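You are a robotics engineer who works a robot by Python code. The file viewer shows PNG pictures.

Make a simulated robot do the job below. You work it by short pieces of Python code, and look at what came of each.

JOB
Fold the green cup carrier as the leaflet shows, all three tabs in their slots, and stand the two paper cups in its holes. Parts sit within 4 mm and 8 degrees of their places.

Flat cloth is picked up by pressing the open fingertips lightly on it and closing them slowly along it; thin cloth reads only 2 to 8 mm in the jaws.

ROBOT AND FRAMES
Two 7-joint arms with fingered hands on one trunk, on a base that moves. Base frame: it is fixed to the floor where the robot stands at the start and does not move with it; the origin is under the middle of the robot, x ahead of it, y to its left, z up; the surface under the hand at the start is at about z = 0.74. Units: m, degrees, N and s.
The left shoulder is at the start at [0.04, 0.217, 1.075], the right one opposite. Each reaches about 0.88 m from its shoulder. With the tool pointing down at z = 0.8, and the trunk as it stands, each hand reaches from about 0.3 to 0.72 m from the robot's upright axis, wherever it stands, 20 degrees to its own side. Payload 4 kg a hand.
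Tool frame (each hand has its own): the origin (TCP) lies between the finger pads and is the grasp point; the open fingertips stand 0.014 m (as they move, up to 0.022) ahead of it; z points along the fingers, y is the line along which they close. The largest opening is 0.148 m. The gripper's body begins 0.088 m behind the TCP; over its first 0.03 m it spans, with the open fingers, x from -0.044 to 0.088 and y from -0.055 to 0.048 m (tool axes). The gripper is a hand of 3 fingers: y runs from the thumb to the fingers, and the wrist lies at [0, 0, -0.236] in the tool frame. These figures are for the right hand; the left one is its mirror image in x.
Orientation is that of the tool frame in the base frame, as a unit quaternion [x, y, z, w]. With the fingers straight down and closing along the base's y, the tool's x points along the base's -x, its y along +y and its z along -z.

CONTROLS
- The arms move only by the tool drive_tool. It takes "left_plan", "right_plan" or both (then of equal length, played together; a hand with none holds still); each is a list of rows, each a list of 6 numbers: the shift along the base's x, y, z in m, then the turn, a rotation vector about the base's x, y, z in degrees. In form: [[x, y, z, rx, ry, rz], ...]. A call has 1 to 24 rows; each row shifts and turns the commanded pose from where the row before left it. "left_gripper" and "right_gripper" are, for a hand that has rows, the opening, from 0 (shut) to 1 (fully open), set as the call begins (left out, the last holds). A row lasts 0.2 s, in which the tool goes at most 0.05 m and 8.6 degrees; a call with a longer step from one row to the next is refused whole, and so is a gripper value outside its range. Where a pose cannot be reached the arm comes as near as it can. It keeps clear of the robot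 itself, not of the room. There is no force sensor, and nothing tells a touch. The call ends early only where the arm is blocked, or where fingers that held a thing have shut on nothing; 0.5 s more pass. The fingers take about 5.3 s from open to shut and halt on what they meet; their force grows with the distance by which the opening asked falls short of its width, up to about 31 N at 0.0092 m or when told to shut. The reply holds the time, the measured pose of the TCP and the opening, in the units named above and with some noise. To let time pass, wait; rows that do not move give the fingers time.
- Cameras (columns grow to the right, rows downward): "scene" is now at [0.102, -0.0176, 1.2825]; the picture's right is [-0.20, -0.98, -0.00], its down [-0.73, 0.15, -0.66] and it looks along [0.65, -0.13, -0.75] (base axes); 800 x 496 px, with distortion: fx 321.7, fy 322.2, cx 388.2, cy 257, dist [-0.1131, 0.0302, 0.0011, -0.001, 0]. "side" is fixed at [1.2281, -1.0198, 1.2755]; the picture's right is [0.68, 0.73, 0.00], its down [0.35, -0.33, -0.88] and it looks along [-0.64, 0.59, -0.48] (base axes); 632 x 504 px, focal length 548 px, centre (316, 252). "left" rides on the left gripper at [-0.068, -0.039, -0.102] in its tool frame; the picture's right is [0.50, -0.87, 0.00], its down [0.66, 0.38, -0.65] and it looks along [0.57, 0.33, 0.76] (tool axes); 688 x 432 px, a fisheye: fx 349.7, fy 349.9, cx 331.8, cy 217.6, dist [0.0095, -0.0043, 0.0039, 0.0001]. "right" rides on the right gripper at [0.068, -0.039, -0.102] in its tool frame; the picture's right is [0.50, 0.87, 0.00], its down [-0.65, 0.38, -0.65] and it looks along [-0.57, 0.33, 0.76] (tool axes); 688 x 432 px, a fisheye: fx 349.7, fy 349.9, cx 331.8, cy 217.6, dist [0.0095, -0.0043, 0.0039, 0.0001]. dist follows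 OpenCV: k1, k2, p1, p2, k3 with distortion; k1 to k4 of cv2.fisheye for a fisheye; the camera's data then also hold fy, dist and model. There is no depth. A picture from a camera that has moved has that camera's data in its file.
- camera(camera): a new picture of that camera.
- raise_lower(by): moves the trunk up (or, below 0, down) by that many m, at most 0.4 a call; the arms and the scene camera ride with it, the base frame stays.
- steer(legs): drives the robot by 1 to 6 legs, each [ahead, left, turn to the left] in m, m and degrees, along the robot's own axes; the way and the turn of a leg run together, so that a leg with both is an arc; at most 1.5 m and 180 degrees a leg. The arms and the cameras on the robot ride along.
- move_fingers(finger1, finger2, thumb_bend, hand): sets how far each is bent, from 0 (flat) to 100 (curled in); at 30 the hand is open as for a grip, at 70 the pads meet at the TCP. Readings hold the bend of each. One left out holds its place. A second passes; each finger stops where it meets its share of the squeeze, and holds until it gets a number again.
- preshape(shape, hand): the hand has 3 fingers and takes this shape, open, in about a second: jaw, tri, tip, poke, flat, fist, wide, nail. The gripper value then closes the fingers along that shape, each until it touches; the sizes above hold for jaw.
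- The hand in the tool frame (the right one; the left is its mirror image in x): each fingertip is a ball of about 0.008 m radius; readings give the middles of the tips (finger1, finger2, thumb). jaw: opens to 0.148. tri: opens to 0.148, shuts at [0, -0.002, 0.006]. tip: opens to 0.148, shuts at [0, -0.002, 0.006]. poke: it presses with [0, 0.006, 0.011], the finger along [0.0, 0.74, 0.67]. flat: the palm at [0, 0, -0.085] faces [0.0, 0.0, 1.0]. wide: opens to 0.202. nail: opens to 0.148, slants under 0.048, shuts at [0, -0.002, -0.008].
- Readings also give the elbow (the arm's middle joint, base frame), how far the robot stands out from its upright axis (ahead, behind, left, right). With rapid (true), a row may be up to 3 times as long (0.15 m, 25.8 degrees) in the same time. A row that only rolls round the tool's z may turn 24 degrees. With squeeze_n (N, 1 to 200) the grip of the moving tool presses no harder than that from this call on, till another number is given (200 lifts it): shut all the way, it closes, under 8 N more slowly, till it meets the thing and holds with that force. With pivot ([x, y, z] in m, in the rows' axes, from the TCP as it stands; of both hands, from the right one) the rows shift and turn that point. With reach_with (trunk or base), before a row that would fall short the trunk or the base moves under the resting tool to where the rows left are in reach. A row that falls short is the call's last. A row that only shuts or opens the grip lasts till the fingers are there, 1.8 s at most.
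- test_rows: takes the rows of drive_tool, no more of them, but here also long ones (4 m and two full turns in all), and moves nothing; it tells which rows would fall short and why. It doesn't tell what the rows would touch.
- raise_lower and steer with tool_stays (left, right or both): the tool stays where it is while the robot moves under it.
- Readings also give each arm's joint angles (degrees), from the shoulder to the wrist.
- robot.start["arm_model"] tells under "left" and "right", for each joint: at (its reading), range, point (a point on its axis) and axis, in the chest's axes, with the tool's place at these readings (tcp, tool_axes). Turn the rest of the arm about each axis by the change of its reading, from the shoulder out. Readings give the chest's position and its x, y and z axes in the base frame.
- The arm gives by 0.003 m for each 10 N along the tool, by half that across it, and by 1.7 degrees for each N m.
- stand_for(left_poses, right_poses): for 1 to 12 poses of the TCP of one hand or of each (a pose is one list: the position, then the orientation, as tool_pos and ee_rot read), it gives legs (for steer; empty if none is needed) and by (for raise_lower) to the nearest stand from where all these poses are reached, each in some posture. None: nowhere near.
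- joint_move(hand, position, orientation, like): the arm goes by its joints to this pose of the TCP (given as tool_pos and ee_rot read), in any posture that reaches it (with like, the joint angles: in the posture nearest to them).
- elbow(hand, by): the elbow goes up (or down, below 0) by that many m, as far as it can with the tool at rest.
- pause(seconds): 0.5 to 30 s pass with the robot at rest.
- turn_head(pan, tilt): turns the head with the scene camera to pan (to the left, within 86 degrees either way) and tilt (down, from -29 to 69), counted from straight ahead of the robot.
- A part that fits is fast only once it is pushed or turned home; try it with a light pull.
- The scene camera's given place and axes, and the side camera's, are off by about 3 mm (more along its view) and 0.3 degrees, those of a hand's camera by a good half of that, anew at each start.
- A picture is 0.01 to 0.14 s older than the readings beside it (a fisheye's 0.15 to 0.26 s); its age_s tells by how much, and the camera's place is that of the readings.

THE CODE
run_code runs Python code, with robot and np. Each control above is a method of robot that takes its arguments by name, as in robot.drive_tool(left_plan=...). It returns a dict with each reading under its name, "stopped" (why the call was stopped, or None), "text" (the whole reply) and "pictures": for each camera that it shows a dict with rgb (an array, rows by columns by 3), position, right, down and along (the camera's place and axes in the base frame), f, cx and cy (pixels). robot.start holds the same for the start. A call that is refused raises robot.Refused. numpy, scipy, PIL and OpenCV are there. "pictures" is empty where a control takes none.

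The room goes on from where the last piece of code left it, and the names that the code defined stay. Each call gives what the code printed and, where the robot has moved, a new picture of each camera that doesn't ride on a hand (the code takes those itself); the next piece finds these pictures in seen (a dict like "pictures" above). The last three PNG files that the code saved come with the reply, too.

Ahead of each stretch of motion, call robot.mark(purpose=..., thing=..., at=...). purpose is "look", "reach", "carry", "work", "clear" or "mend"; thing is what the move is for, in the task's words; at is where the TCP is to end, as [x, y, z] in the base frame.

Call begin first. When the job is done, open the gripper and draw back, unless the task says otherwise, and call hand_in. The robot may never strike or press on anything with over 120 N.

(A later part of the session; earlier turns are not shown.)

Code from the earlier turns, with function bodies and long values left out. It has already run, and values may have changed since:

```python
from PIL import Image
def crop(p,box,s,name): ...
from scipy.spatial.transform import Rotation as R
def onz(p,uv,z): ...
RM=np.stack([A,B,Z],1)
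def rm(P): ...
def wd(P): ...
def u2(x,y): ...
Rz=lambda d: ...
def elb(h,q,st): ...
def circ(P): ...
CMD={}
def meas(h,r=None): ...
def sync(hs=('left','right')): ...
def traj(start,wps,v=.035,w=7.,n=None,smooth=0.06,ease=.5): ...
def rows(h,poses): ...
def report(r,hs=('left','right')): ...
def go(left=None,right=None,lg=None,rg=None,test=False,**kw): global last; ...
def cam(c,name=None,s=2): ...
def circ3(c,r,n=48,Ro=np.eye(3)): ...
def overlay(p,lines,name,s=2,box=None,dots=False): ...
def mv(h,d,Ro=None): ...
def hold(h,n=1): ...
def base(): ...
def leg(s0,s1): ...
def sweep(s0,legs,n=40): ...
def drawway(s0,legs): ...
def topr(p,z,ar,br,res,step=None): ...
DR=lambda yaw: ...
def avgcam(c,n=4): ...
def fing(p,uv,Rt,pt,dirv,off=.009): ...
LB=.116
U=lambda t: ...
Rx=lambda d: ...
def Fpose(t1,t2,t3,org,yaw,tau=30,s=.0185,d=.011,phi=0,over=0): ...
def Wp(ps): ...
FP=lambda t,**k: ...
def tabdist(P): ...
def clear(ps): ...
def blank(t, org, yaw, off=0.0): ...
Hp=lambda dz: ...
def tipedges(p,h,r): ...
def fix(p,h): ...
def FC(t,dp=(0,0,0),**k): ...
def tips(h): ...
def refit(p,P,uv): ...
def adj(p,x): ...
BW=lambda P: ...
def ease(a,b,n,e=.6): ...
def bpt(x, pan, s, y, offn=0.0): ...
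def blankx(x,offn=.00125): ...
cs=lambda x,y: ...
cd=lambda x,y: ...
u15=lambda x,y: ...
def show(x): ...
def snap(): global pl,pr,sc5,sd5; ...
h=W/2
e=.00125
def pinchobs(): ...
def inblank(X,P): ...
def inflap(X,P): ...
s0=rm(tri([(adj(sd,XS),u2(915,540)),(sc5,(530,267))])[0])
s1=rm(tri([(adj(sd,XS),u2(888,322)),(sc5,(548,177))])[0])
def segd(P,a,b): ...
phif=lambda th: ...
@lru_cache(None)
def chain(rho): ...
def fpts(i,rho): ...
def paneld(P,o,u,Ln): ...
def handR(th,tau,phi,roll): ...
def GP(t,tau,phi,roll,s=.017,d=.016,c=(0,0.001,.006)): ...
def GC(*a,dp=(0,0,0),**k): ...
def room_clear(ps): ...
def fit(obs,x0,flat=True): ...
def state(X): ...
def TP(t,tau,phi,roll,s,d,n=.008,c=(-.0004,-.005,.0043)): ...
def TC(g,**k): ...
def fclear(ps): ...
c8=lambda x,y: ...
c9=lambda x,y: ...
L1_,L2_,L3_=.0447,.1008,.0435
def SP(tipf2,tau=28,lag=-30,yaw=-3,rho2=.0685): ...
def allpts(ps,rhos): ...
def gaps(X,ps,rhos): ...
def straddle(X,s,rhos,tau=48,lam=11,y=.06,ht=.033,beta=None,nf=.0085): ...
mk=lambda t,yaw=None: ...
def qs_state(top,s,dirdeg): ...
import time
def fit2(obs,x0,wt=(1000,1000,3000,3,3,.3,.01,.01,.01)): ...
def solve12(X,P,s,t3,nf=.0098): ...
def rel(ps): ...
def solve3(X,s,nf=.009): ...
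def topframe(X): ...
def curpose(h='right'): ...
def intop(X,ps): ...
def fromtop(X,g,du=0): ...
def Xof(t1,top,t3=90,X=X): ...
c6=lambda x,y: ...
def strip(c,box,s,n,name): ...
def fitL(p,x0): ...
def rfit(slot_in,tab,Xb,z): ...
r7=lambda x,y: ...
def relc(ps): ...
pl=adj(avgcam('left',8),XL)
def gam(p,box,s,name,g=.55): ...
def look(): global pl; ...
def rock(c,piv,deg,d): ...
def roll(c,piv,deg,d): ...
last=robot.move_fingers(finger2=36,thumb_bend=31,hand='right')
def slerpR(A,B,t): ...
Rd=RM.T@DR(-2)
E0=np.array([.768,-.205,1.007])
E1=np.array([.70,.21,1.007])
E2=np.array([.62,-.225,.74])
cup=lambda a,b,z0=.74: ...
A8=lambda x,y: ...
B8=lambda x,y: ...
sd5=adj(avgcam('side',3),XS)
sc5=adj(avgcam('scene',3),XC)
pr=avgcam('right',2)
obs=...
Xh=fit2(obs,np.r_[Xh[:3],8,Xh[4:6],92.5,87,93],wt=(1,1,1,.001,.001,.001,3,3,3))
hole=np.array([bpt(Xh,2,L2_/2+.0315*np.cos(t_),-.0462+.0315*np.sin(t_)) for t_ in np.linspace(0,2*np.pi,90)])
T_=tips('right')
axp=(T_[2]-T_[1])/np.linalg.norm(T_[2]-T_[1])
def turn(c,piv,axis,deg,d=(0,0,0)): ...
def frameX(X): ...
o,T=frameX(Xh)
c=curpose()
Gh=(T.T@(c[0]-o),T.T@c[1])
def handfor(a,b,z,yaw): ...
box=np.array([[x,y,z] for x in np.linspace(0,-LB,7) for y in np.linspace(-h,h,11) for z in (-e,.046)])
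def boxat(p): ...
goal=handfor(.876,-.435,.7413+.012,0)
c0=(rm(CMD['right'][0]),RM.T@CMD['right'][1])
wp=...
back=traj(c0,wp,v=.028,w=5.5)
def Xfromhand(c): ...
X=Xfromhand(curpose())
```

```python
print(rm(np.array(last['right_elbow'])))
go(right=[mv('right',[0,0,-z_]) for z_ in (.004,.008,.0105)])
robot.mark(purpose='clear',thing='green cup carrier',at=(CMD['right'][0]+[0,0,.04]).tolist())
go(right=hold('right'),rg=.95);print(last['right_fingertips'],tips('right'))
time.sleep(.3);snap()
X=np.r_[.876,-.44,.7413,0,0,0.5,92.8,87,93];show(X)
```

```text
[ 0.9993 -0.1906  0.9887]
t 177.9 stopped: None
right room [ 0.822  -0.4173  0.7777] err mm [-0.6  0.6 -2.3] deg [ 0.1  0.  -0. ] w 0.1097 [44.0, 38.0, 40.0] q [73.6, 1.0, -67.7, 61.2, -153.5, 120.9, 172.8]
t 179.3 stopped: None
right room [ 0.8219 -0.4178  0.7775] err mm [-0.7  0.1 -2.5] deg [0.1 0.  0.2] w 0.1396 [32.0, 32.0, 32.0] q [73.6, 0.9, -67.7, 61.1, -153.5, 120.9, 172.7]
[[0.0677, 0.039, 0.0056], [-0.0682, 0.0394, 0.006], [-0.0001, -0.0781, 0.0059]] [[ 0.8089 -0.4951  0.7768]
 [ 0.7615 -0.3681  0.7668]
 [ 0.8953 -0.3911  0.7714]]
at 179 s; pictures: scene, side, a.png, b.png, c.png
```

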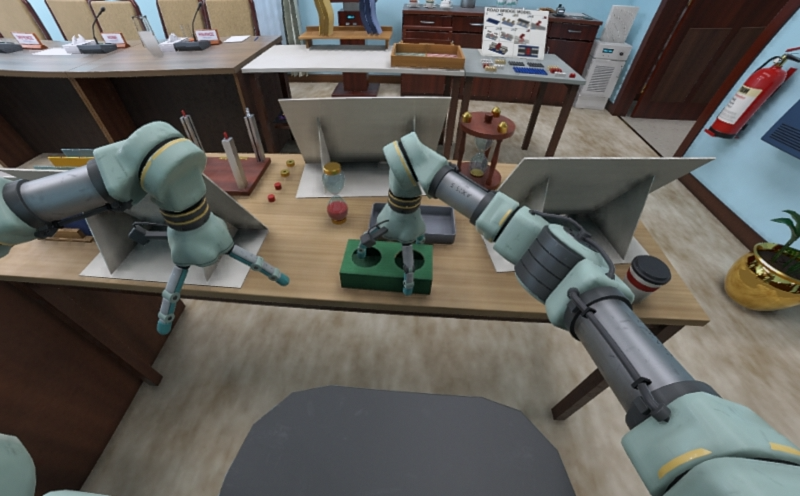

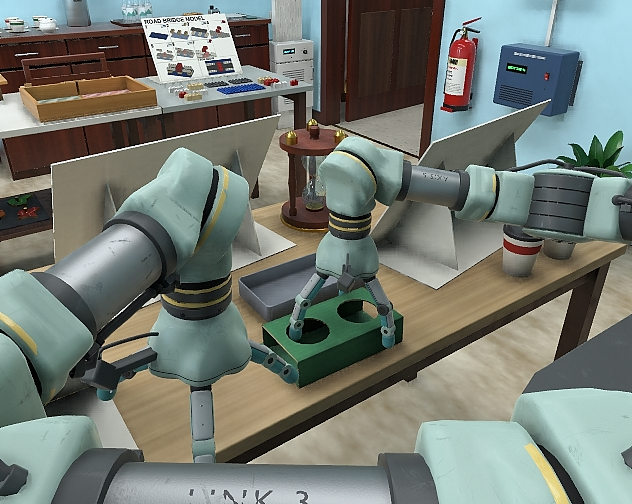

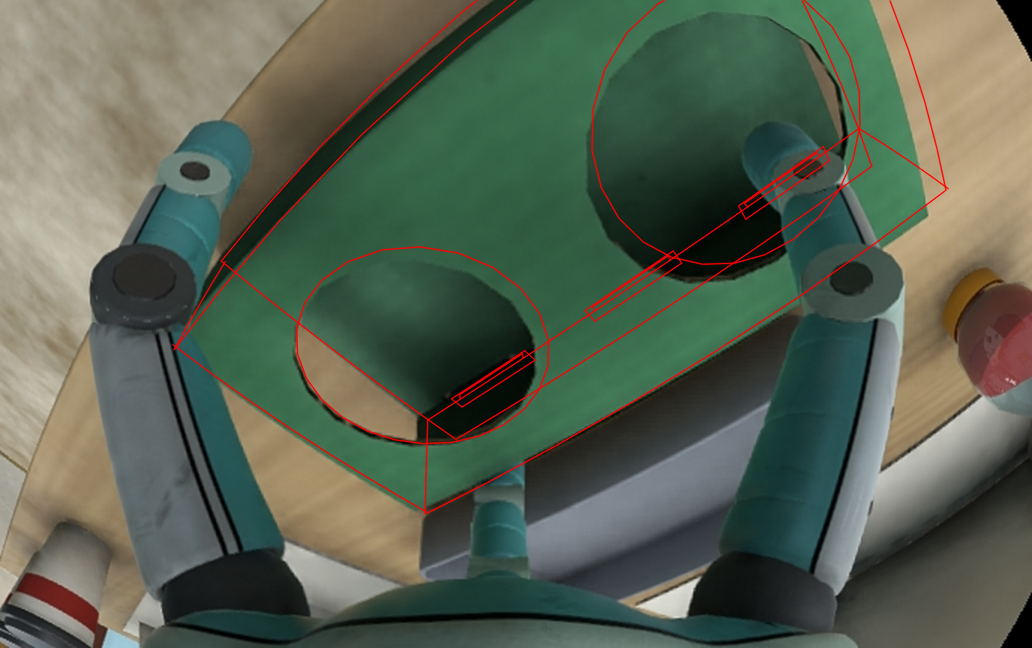

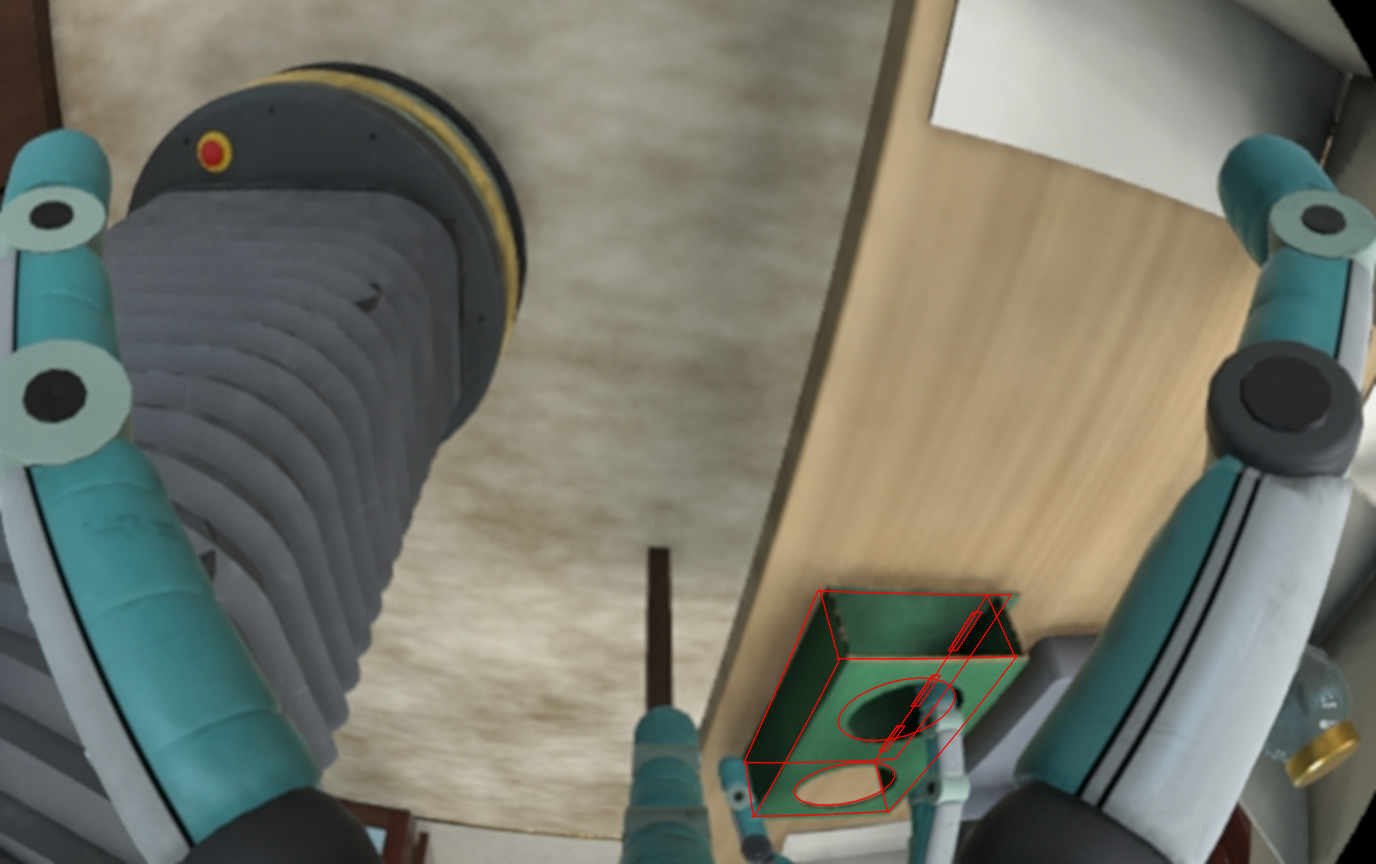

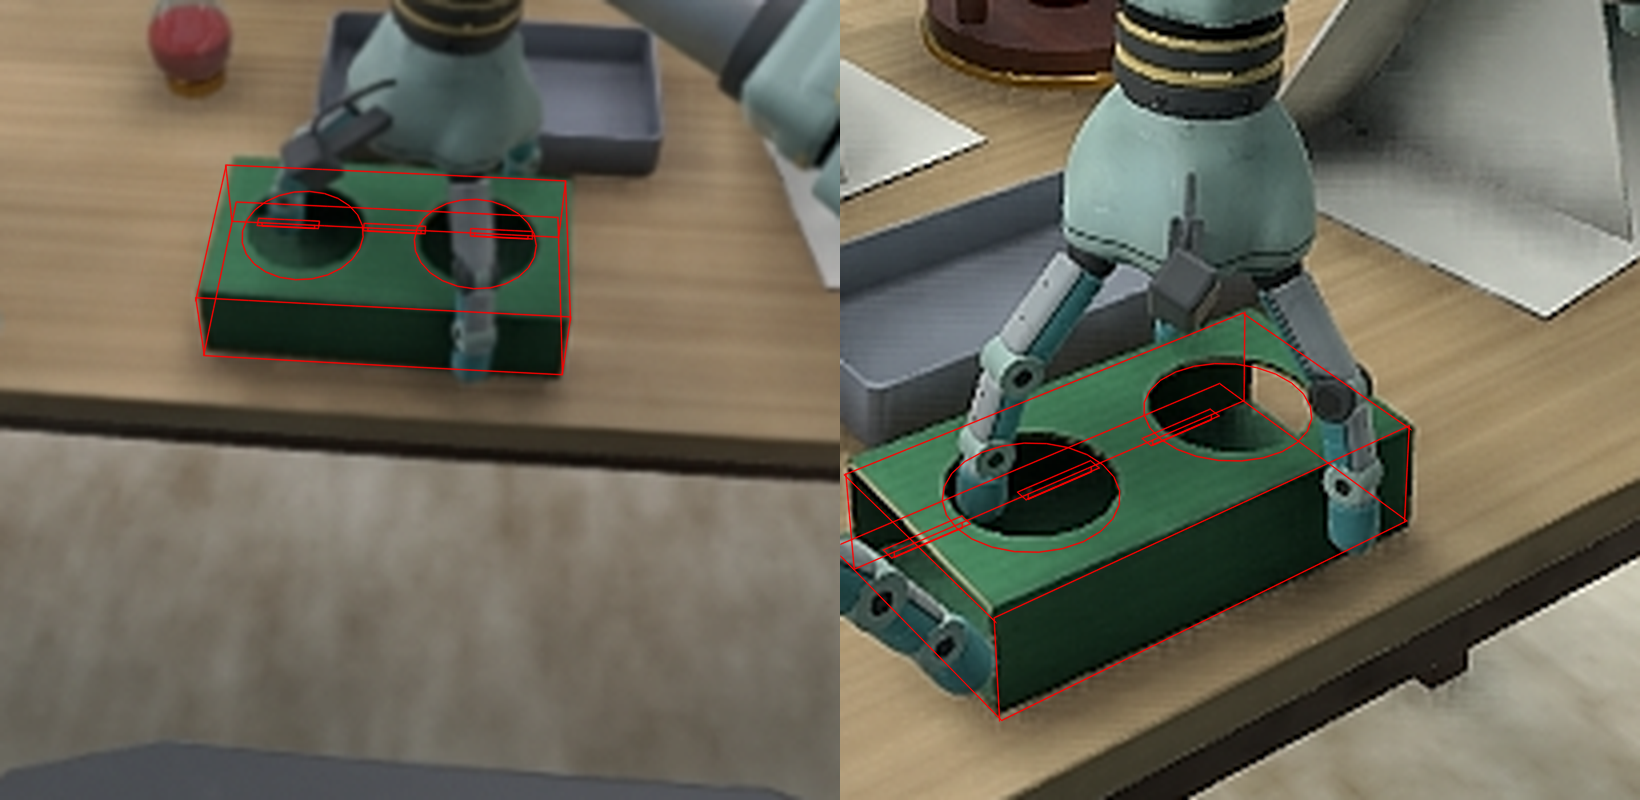

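```python
go(right=[mv('right',wd(np.array([-.0015*min(1,z_/.005),0,z_]))) for z_ in (.005,.015,.028,.04)]);print(tips('right'))
pr_up=robot.camera(camera='right')['pictures']['right']
sd_=last['pictures'].get('side') or robot.camera(camera='side')['pictures']['side']
crop(sd_,(240,200,440,400),4,'a.png')
c0=(rm(CMD['right'][0]),RM.T@CMD['right'][1])
wp=[(np.array([.85,-.34,.868]),slerpR(c0[1],Rd,.25)),(np.array([.875,-.20,.895]),slerpR(c0[1],Rd,.6)),(np.array([.865,-.08,.892]),slerpR(c0[1],Rd,.92)),(np.array([.843,-.014,.868]),Rd)]
toCup=traj(c0,wp,v=.036,w=7);print(len(toCup))
go(right=[Wp(p) for p in toCup],test=True)
snap();show(np.r_[.872,-.437,.7413,0,0,-.5,92.8,87,93])
```

```text
t 180.5 stopped: None
right room [ 0.8195 -0.417   0.8177] err mm [-1.7  1.  -2.3] deg [0.1 0.  0.2] w 0.1397 [32.0, 32.0, 32.0] q [77.9, 1.3, -68.1, 61.8, -151.8, 124.6, 171.9]
[[ 0.8064 -0.4942  0.817 ]
 [ 0.759  -0.3672  0.807 ]
 [ 0.8928 -0.3902  0.8116]]
16
every row is in reach
right fingertips at the last pose, as now bent (base frame): [[0.893, -0.178, 0.862], [0.76, -0.155, 0.862], [0.847, -0.051, 0.862]]
at 181 s; pictures: scene, side, a.png, b.png, c.png
```

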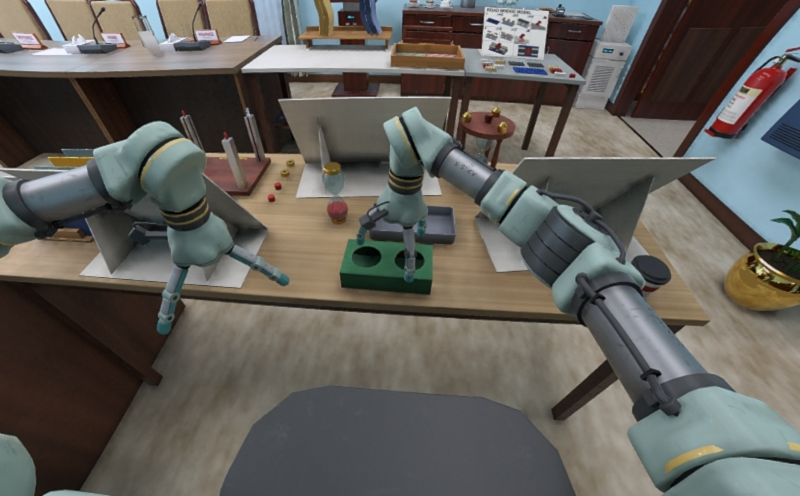

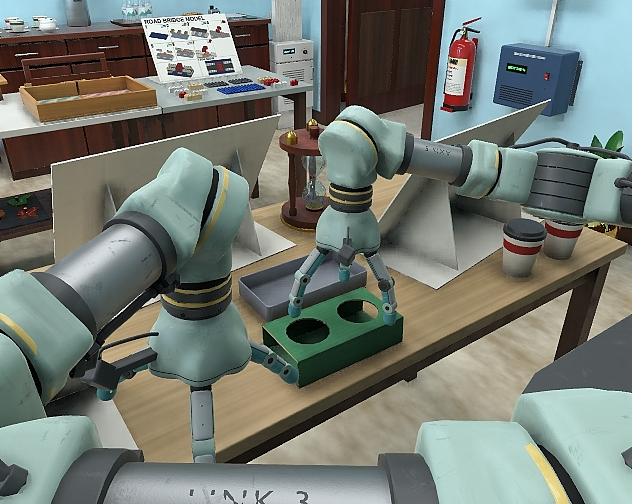

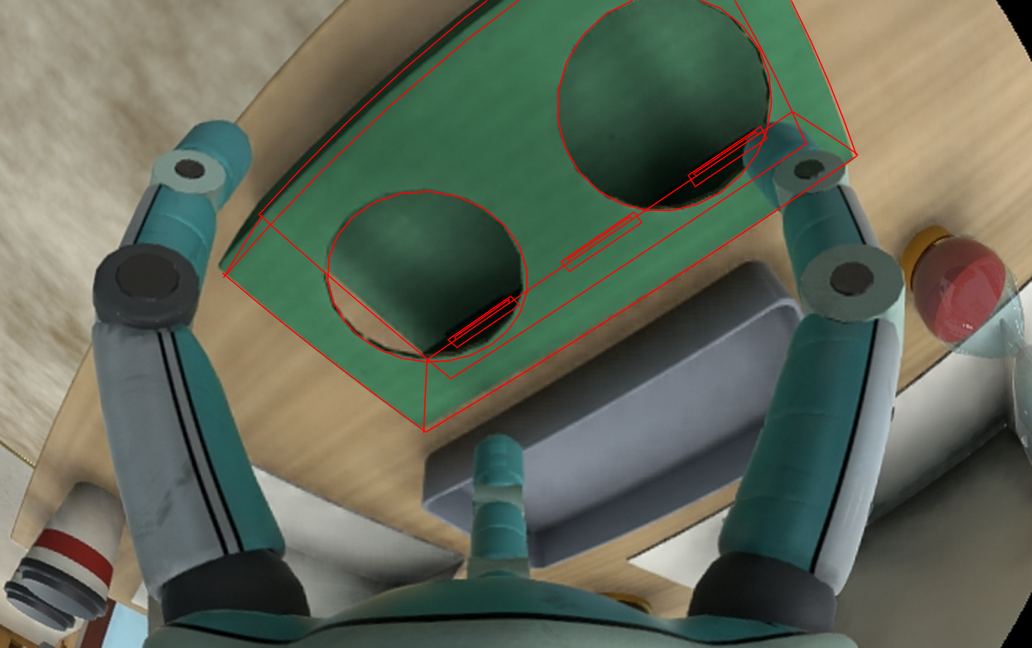

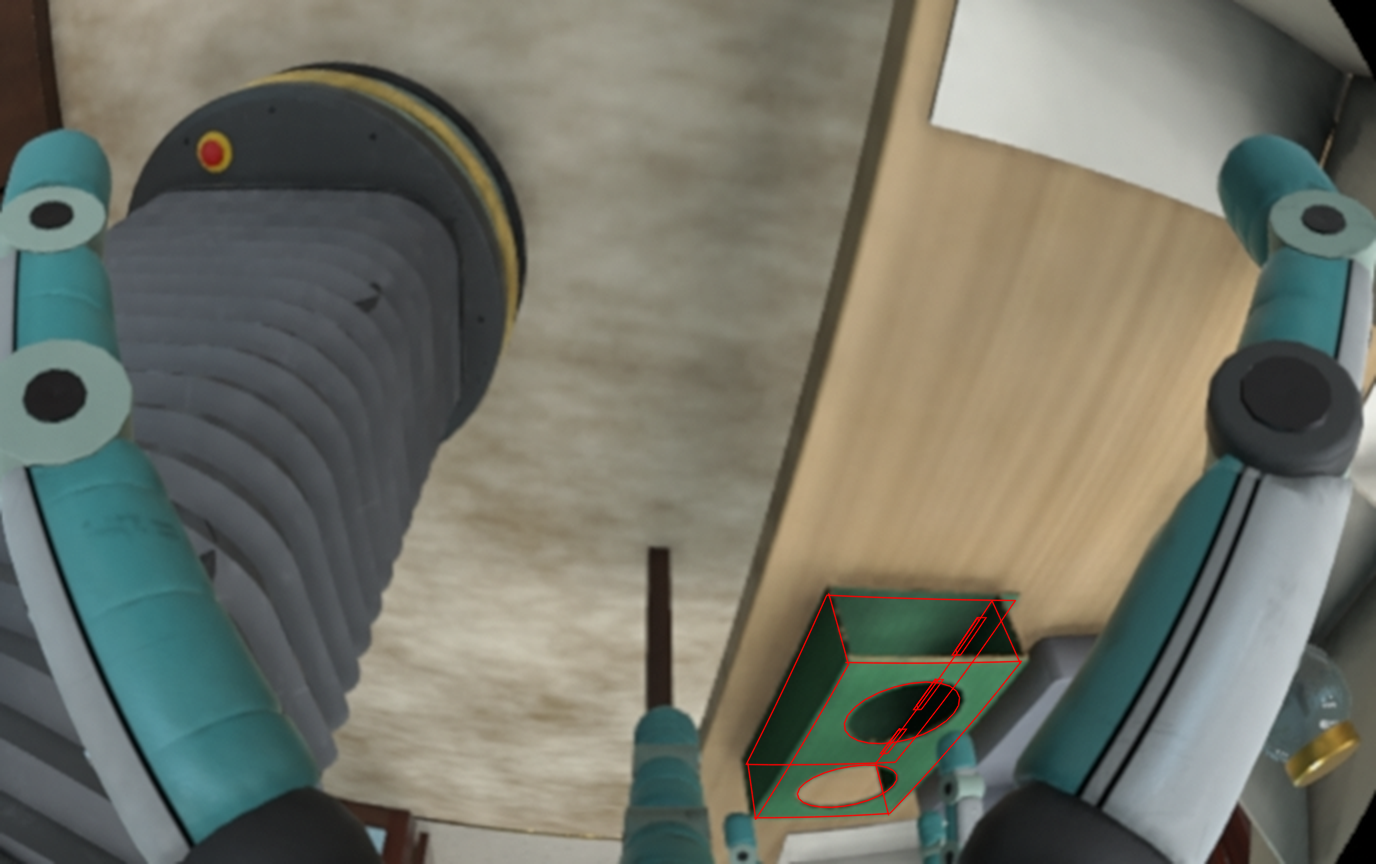

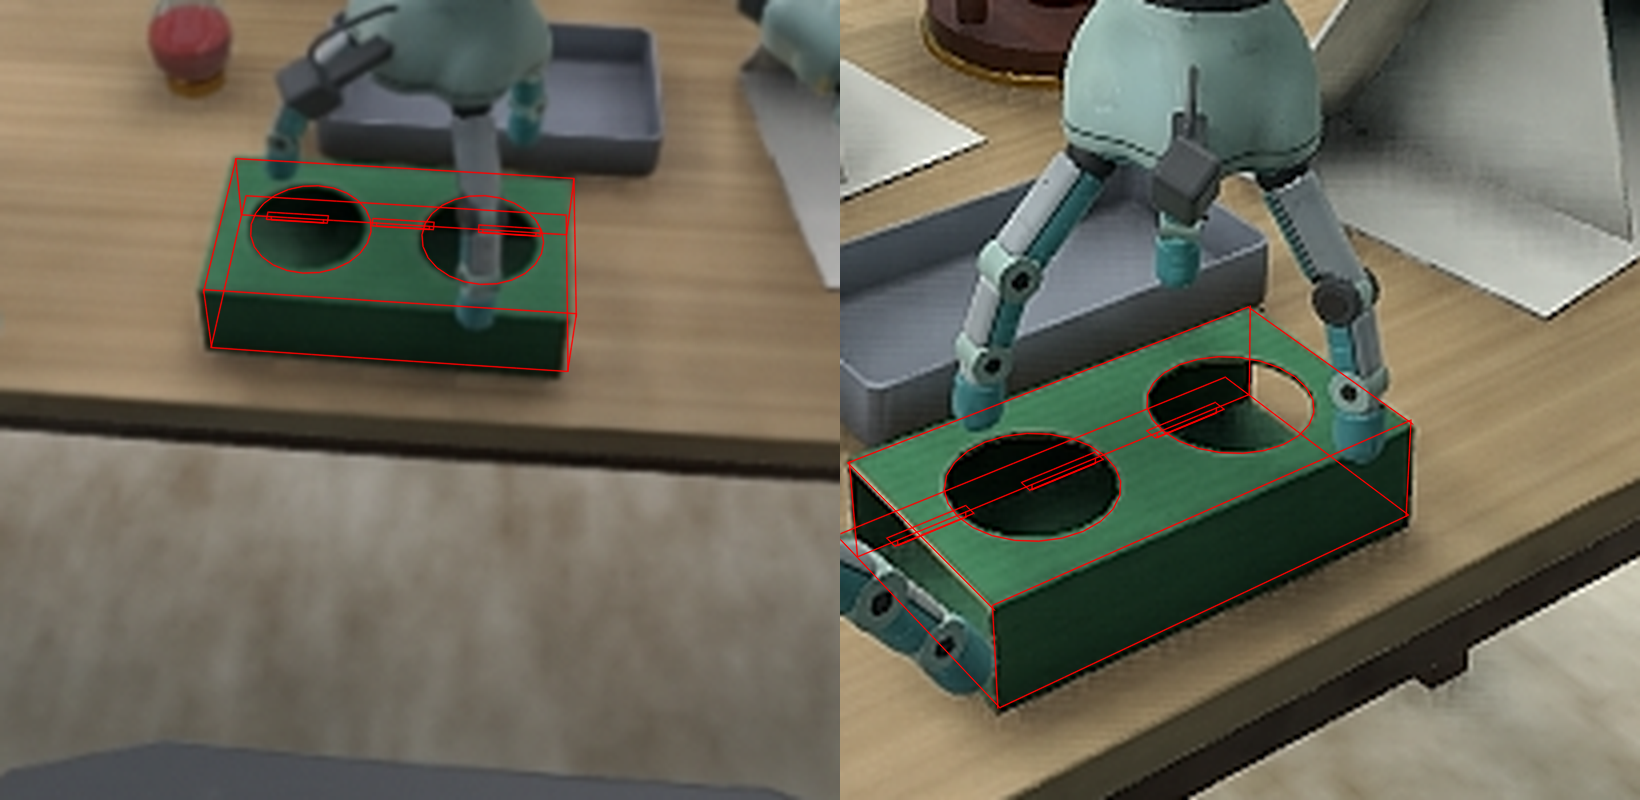

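```python
X=np.r_[.872,-.437,.7413,0,0,-.5,92.8,87,93];prC=pr
robot.mark(purpose='reach',thing='first paper cup',at=wd(np.array([.843,-.014,.816])).tolist())
go(right=[Wp(p) for p in toCup],rg=.72);print(last['right_fingertips'],rm(np.array(last['right_elbow'])))
time.sleep(.3);snap()
overlay(pr,cup(.843,-.014),'a.png',2)
overlay(sc5,[],'c.png',4,(290,200,500,400));a=Image.open('c.png').copy()
overlay(sd5,[],'c.png',4,(240,230,440,430));Image.fromarray(np.hstack([np.array(a),np.array(Image.open('c.png'))])).save('c.png')
gam(pl,(360,280,530,420),8,'b.png',.7)
```

```text
t 184.3 stopped: None
right room [ 0.8435 -0.0108  0.8689] err mm [0.5 3.2 0.9] deg [ 0.1  0.1 -0.1] w 0.1048 [41.0, 42.0, 41.0] q [91.1, 50.4, -85.4, 78.5, -130.0, 117.2, 80.3]
[[0.0525, 0.0301, 0.006], [-0.0536, 0.0304, 0.0059], [0.0002, -0.0616, 0.0056]] [1.103  0.091  1.0776]
at 184 s; pictures: scene, side, a.png, c.png, b.png
```

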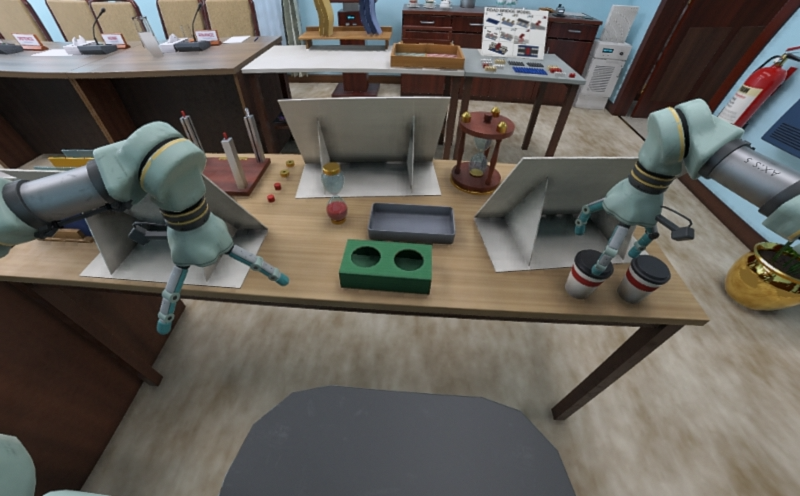

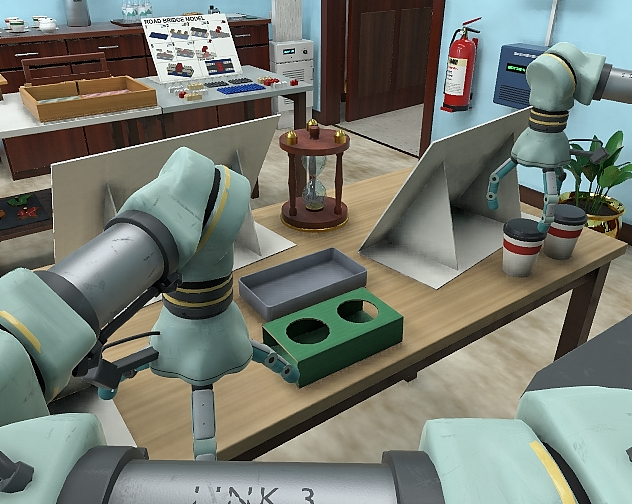

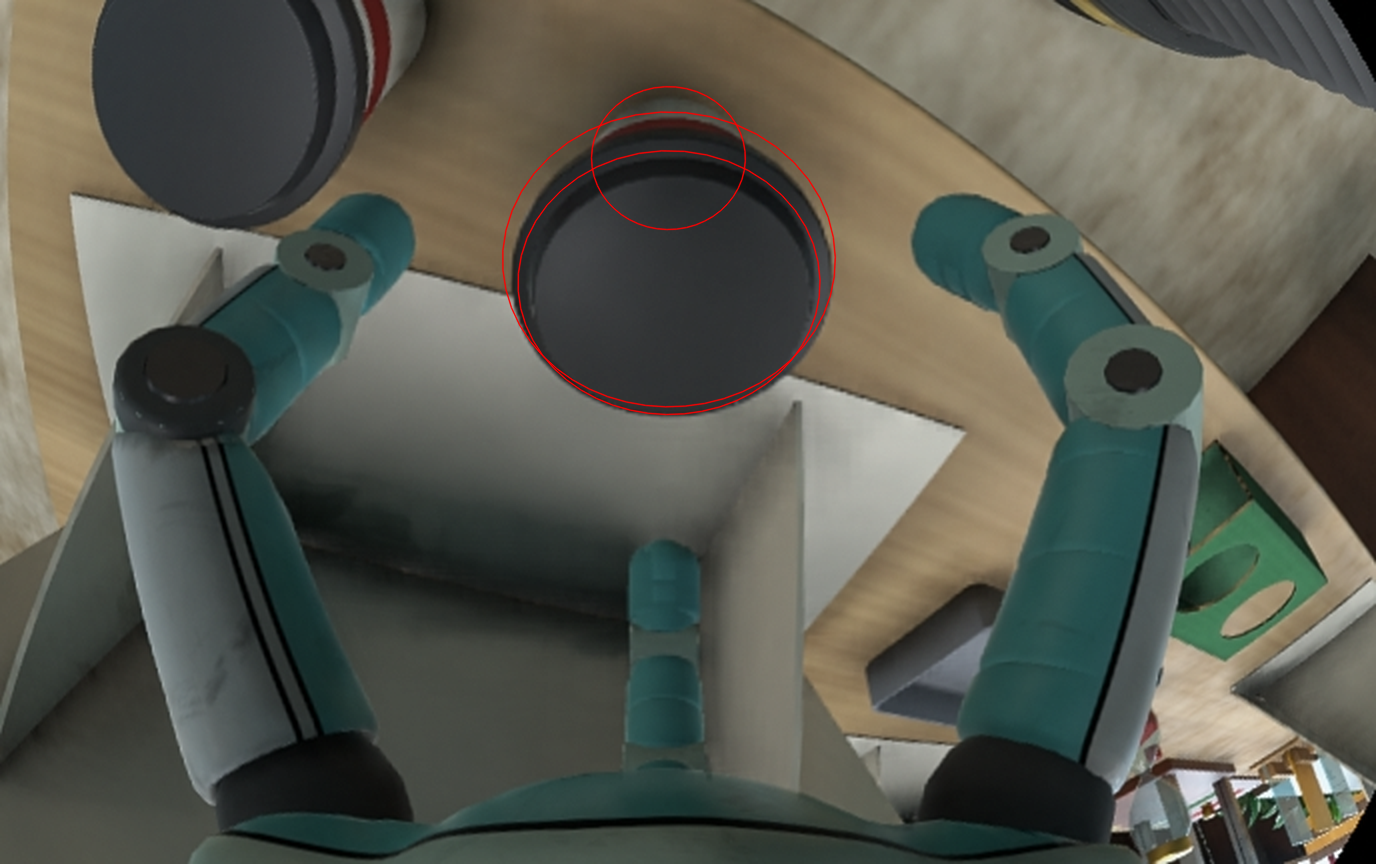

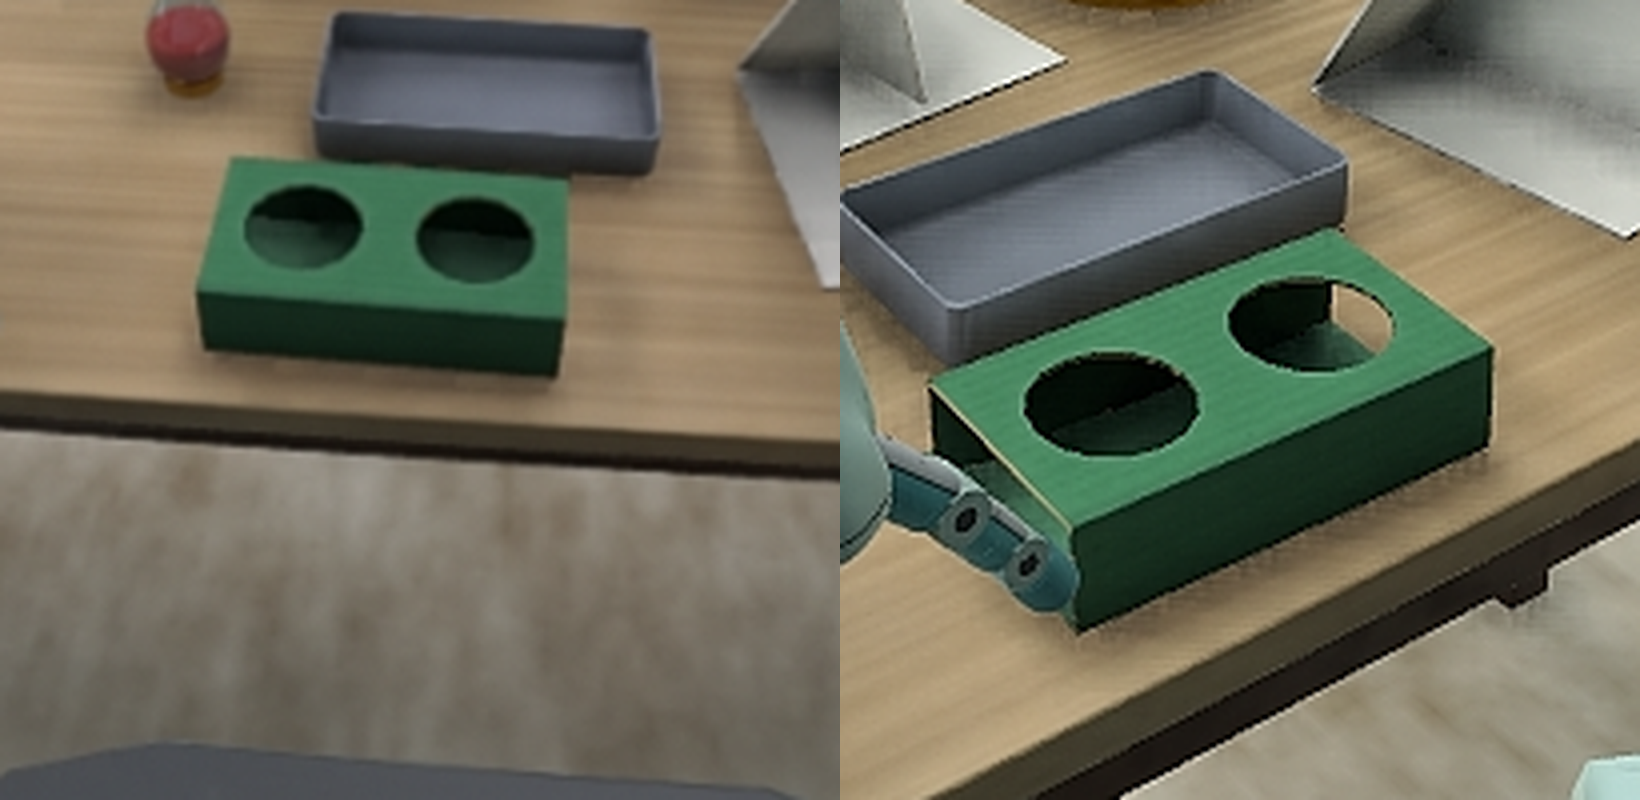

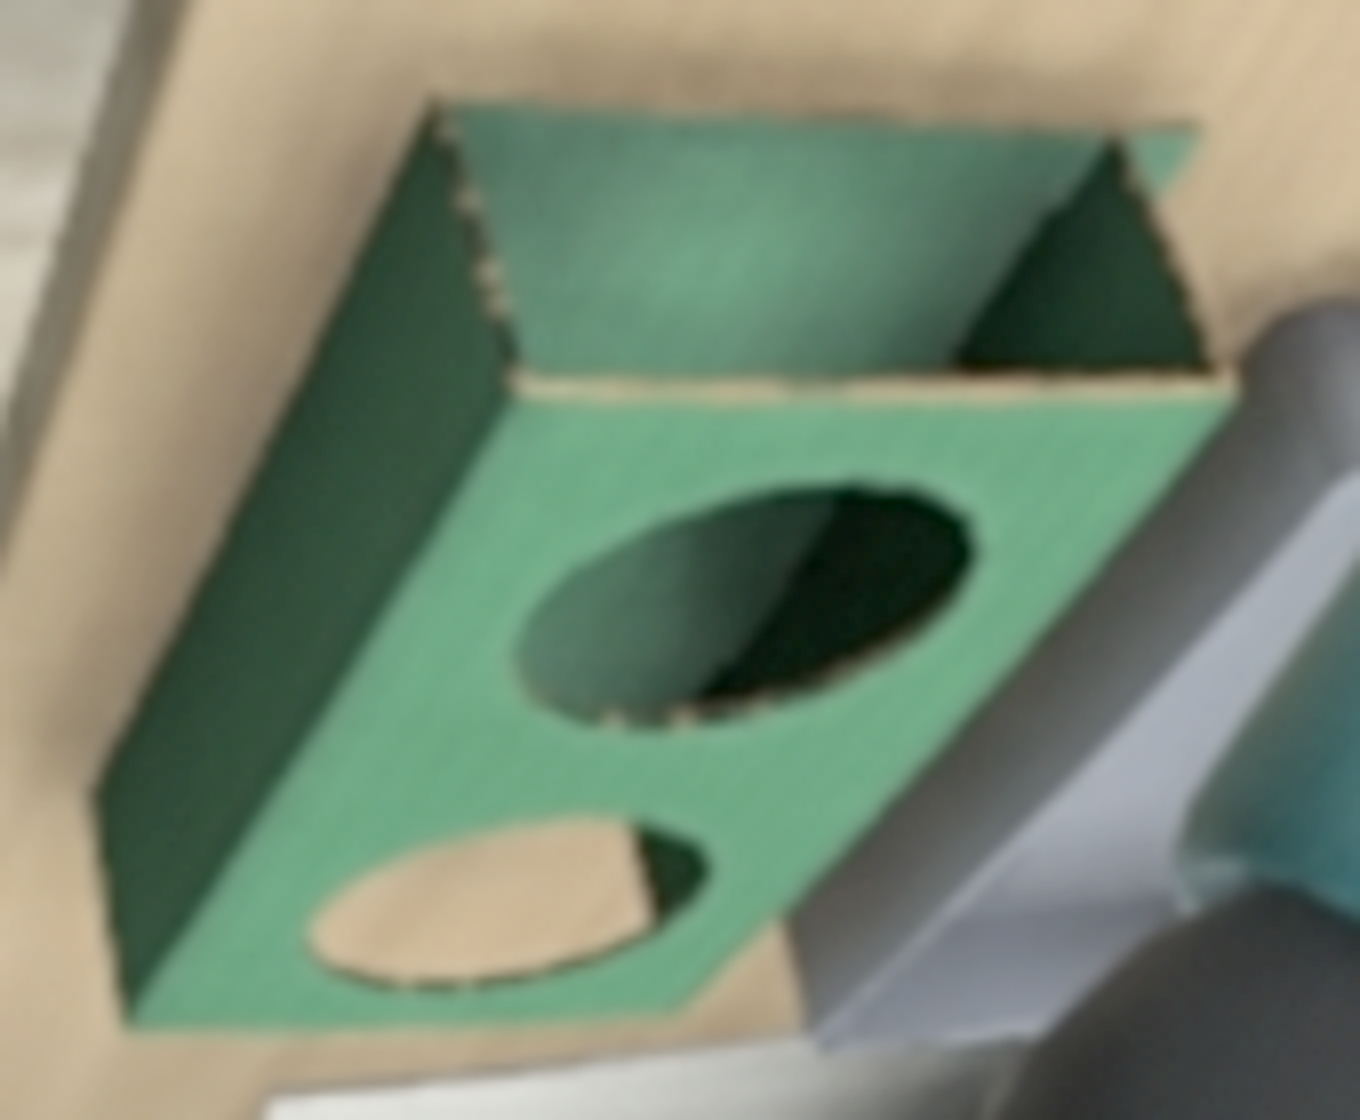

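```python
pts=[u2(*p) for p in [(535,292),(816,292),(675,175),(675,413),(578,210),(773,210)]]
for z_ in (.829,.832,.835):print(z_,circ(rm(onz(pr,pts,z_))))
pts=[u2(*p) for p in [(511,275),(832,275),(672,131),(560,175),(785,175)]]
for z_ in (.818,.822,.826):print(z_,circ(rm(onz(pr,pts,z_))))
print(curpose()[0],rm(pr['position'])-Rd@[.068,-.039,-.102])
```

```text
0.829 [ 0.8384 -0.0182  0.0322]
0.832 [ 0.8399 -0.0174  0.0316]
0.835 [ 0.8415 -0.0165  0.0309]
0.818 [ 0.8367 -0.0183  0.0398]
0.822 [ 0.8386 -0.0173  0.0388]
0.826 [ 0.8405 -0.0162  0.0377]
[ 0.8435 -0.0108  0.8689] [ 0.8406 -0.0145  0.868 ]
at 184 s; pictures: none, as the robot has not moved
```

```python
d=np.array([-.0005,-.0025,.816-CMD['right'][0][2]])
ps=[mv('right',wd(d*[min(1,2*u),min(1,2*u),u])) for u in (.15,.42,.72,.92,1)]
robot.mark(purpose='reach',thing='first paper cup',at=ps[-1][0].tolist())
go(right=ps,rg=.66)
go(right=hold('right'),rg=0,squeeze_n=10);print(last['right_fingertips'],tips('right'))
time.sleep(.3);snap()
crop(pr,(0,0,688,432),1.5,'c.png');crop(sd5,(465,150,615,290),6,'a.png')
```

```text
t 186.3 stopped: None
right room [ 0.8422 -0.0152  0.8151] err mm [-0.3  1.3 -0.9] deg [-0.  -0.  -0.2] w 0.0962 [44.0, 44.0, 44.0] q [84.4, 50.1, -83.7, 78.8, -130.1, 111.1, 83.9]
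t 188.7 stopped: None
right room [ 0.8421 -0.0159  0.8157] err mm [-0.4  0.6 -0.3] deg [-0.  -0.  -0.2] w 0.0663 [54.0, 54.0, 50.0] q [84.3, 50.0, -83.6, 78.9, -130.1, 111.0, 84.1]
[[0.0326, 0.0206, 0.0067], [-0.0323, 0.0186, 0.0064], [-0.0002, -0.0435, 0.0058]] [[ 0.8739 -0.0377  0.809 ]
 [ 0.8091 -0.0333  0.8093]
 [ 0.8436  0.0276  0.8099]]
at 189 s; pictures: scene, side, c.png, a.png
```

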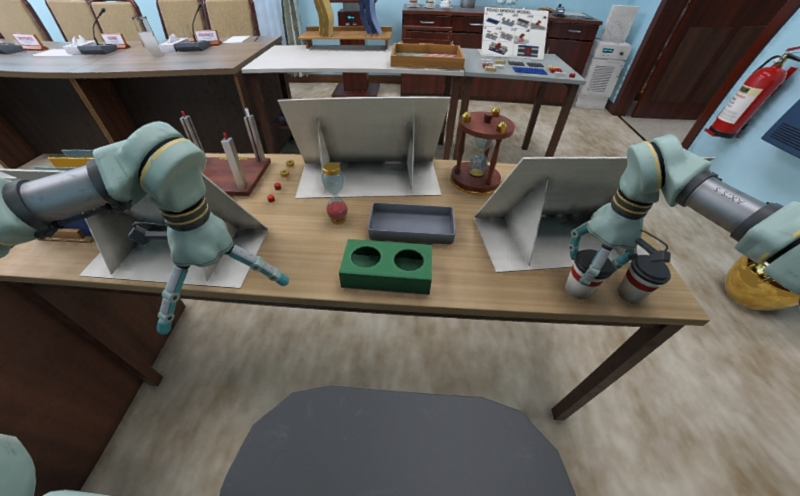

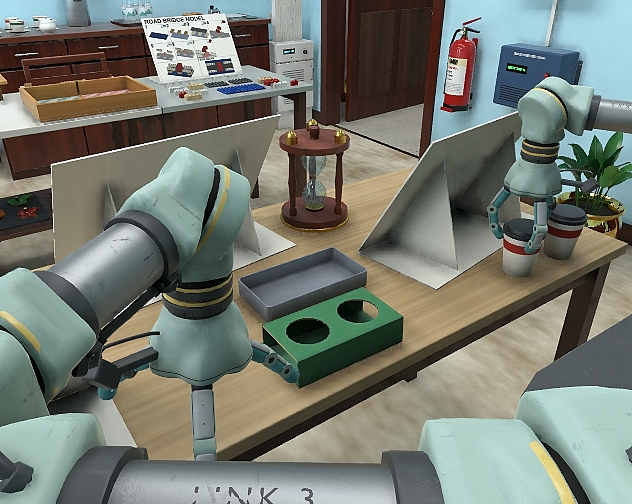

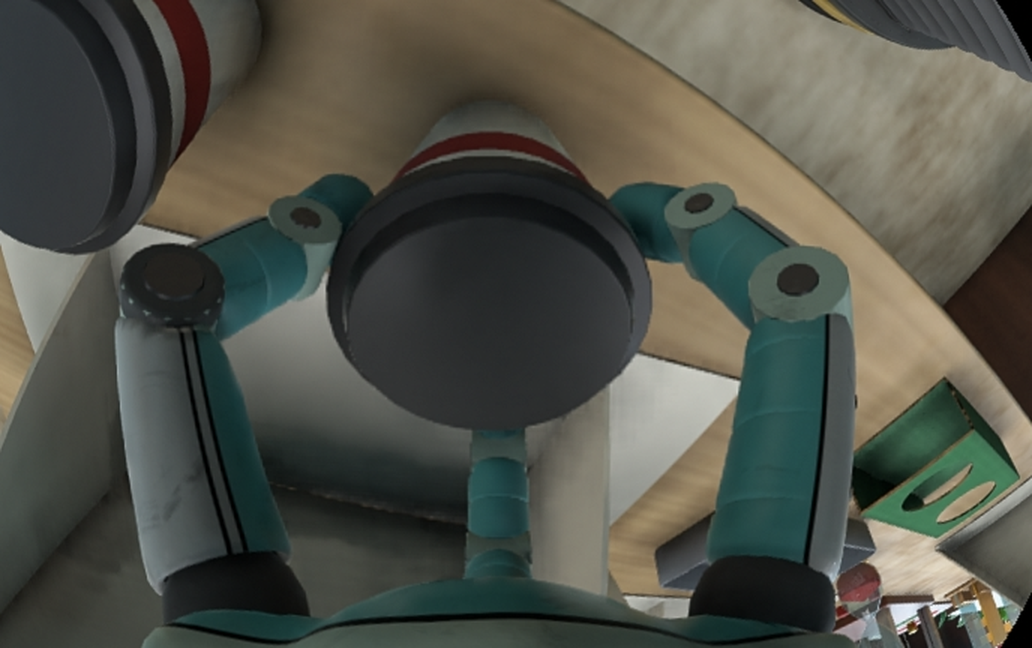

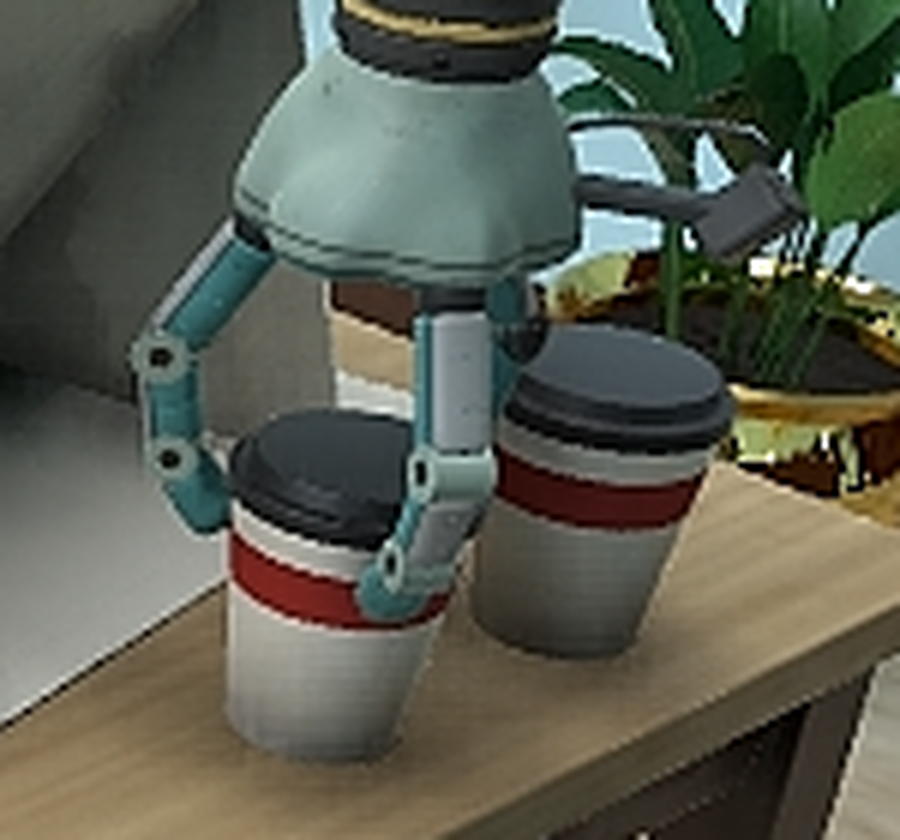

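```python
H1=bpt(X,2,L2_/2,-.0462);H2=bpt(X,2,L2_/2,.0462);print(H1,H2)
c0=(rm(CMD['right'][0]),RM.T@CMD['right'][1])
tgt=np.array([H1[0],H1[1]-.0025,.875])
wp=[(c0[0]+[0.002,-.005,.035],Rd),(np.array([.865,-.12,.885]),Rd),(np.array([.86,-.25,.895]),Rd),(np.array([.825,-.45,.892]),Rd),(tgt,Rd)]
ps=[Wp(p) for p in traj(c0,wp,v=.036,w=7,smooth=.04)];print(len(ps))
go(right=ps+[Wp((tgt-[0,0,.03],Rd)),Wp((tgt-[0,0,.06],Rd))],test=True)
robot.mark(purpose='carry',thing='first paper cup',at=wd(np.r_[tgt[:2],.8185]).tolist())
go(right=ps);print(last['right_fingertips'],tips('right'),rm(np.array(last['right_elbow'])))
time.sleep(.3);snap()
def cupshow(extra=[]):
    c=curpose()[0];L_=blankx(X)[-2:]*0+extra
    overlay(pr,L_,'a.png',2);overlay(pl,L_,'b.png',6,(360,290,560,432))
    overlay(sc5,L_,'c.png',6,(320,180,455,310));a=Image.open('c.png').copy()
    overlay(sd5,L_,'c.png',5,(250,230,410,386));Image.fromarray(np.hstack([np.array(a),np.array(Image.open('c.png'))])).save('c.png')
cupshow()
```

```text
[ 0.819  -0.4827  0.7861] [ 0.8198 -0.3903  0.7861]
18
every row is in reach
right fingertips at the last pose, as now bent (base frame): [[0.776, -0.617, 0.809], [0.712, -0.605, 0.809], [0.754, -0.549, 0.809]]
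t 193.5 stopped: None
right room [ 0.8193 -0.4842  0.8729] err mm [ 0.2  1.  -2.1] deg [ 0.1  0.  -0.2] w 0.0663 [53.0, 54.0, 50.0] q [92.0, -11.5, -83.0, 44.0, -133.3, 118.0, 107.1]
[[0.0345, 0.019, 0.0061], [-0.0323, 0.0186, 0.0064], [-0.0002, -0.0435, 0.0058]] [[ 0.853  -0.5045  0.8668]
 [ 0.7863 -0.5015  0.8665]
 [ 0.8207 -0.4407  0.8672]] [ 1.0069 -0.2735  1.0849]
at 194 s; pictures: scene, side, a.png, b.png, c.png
```

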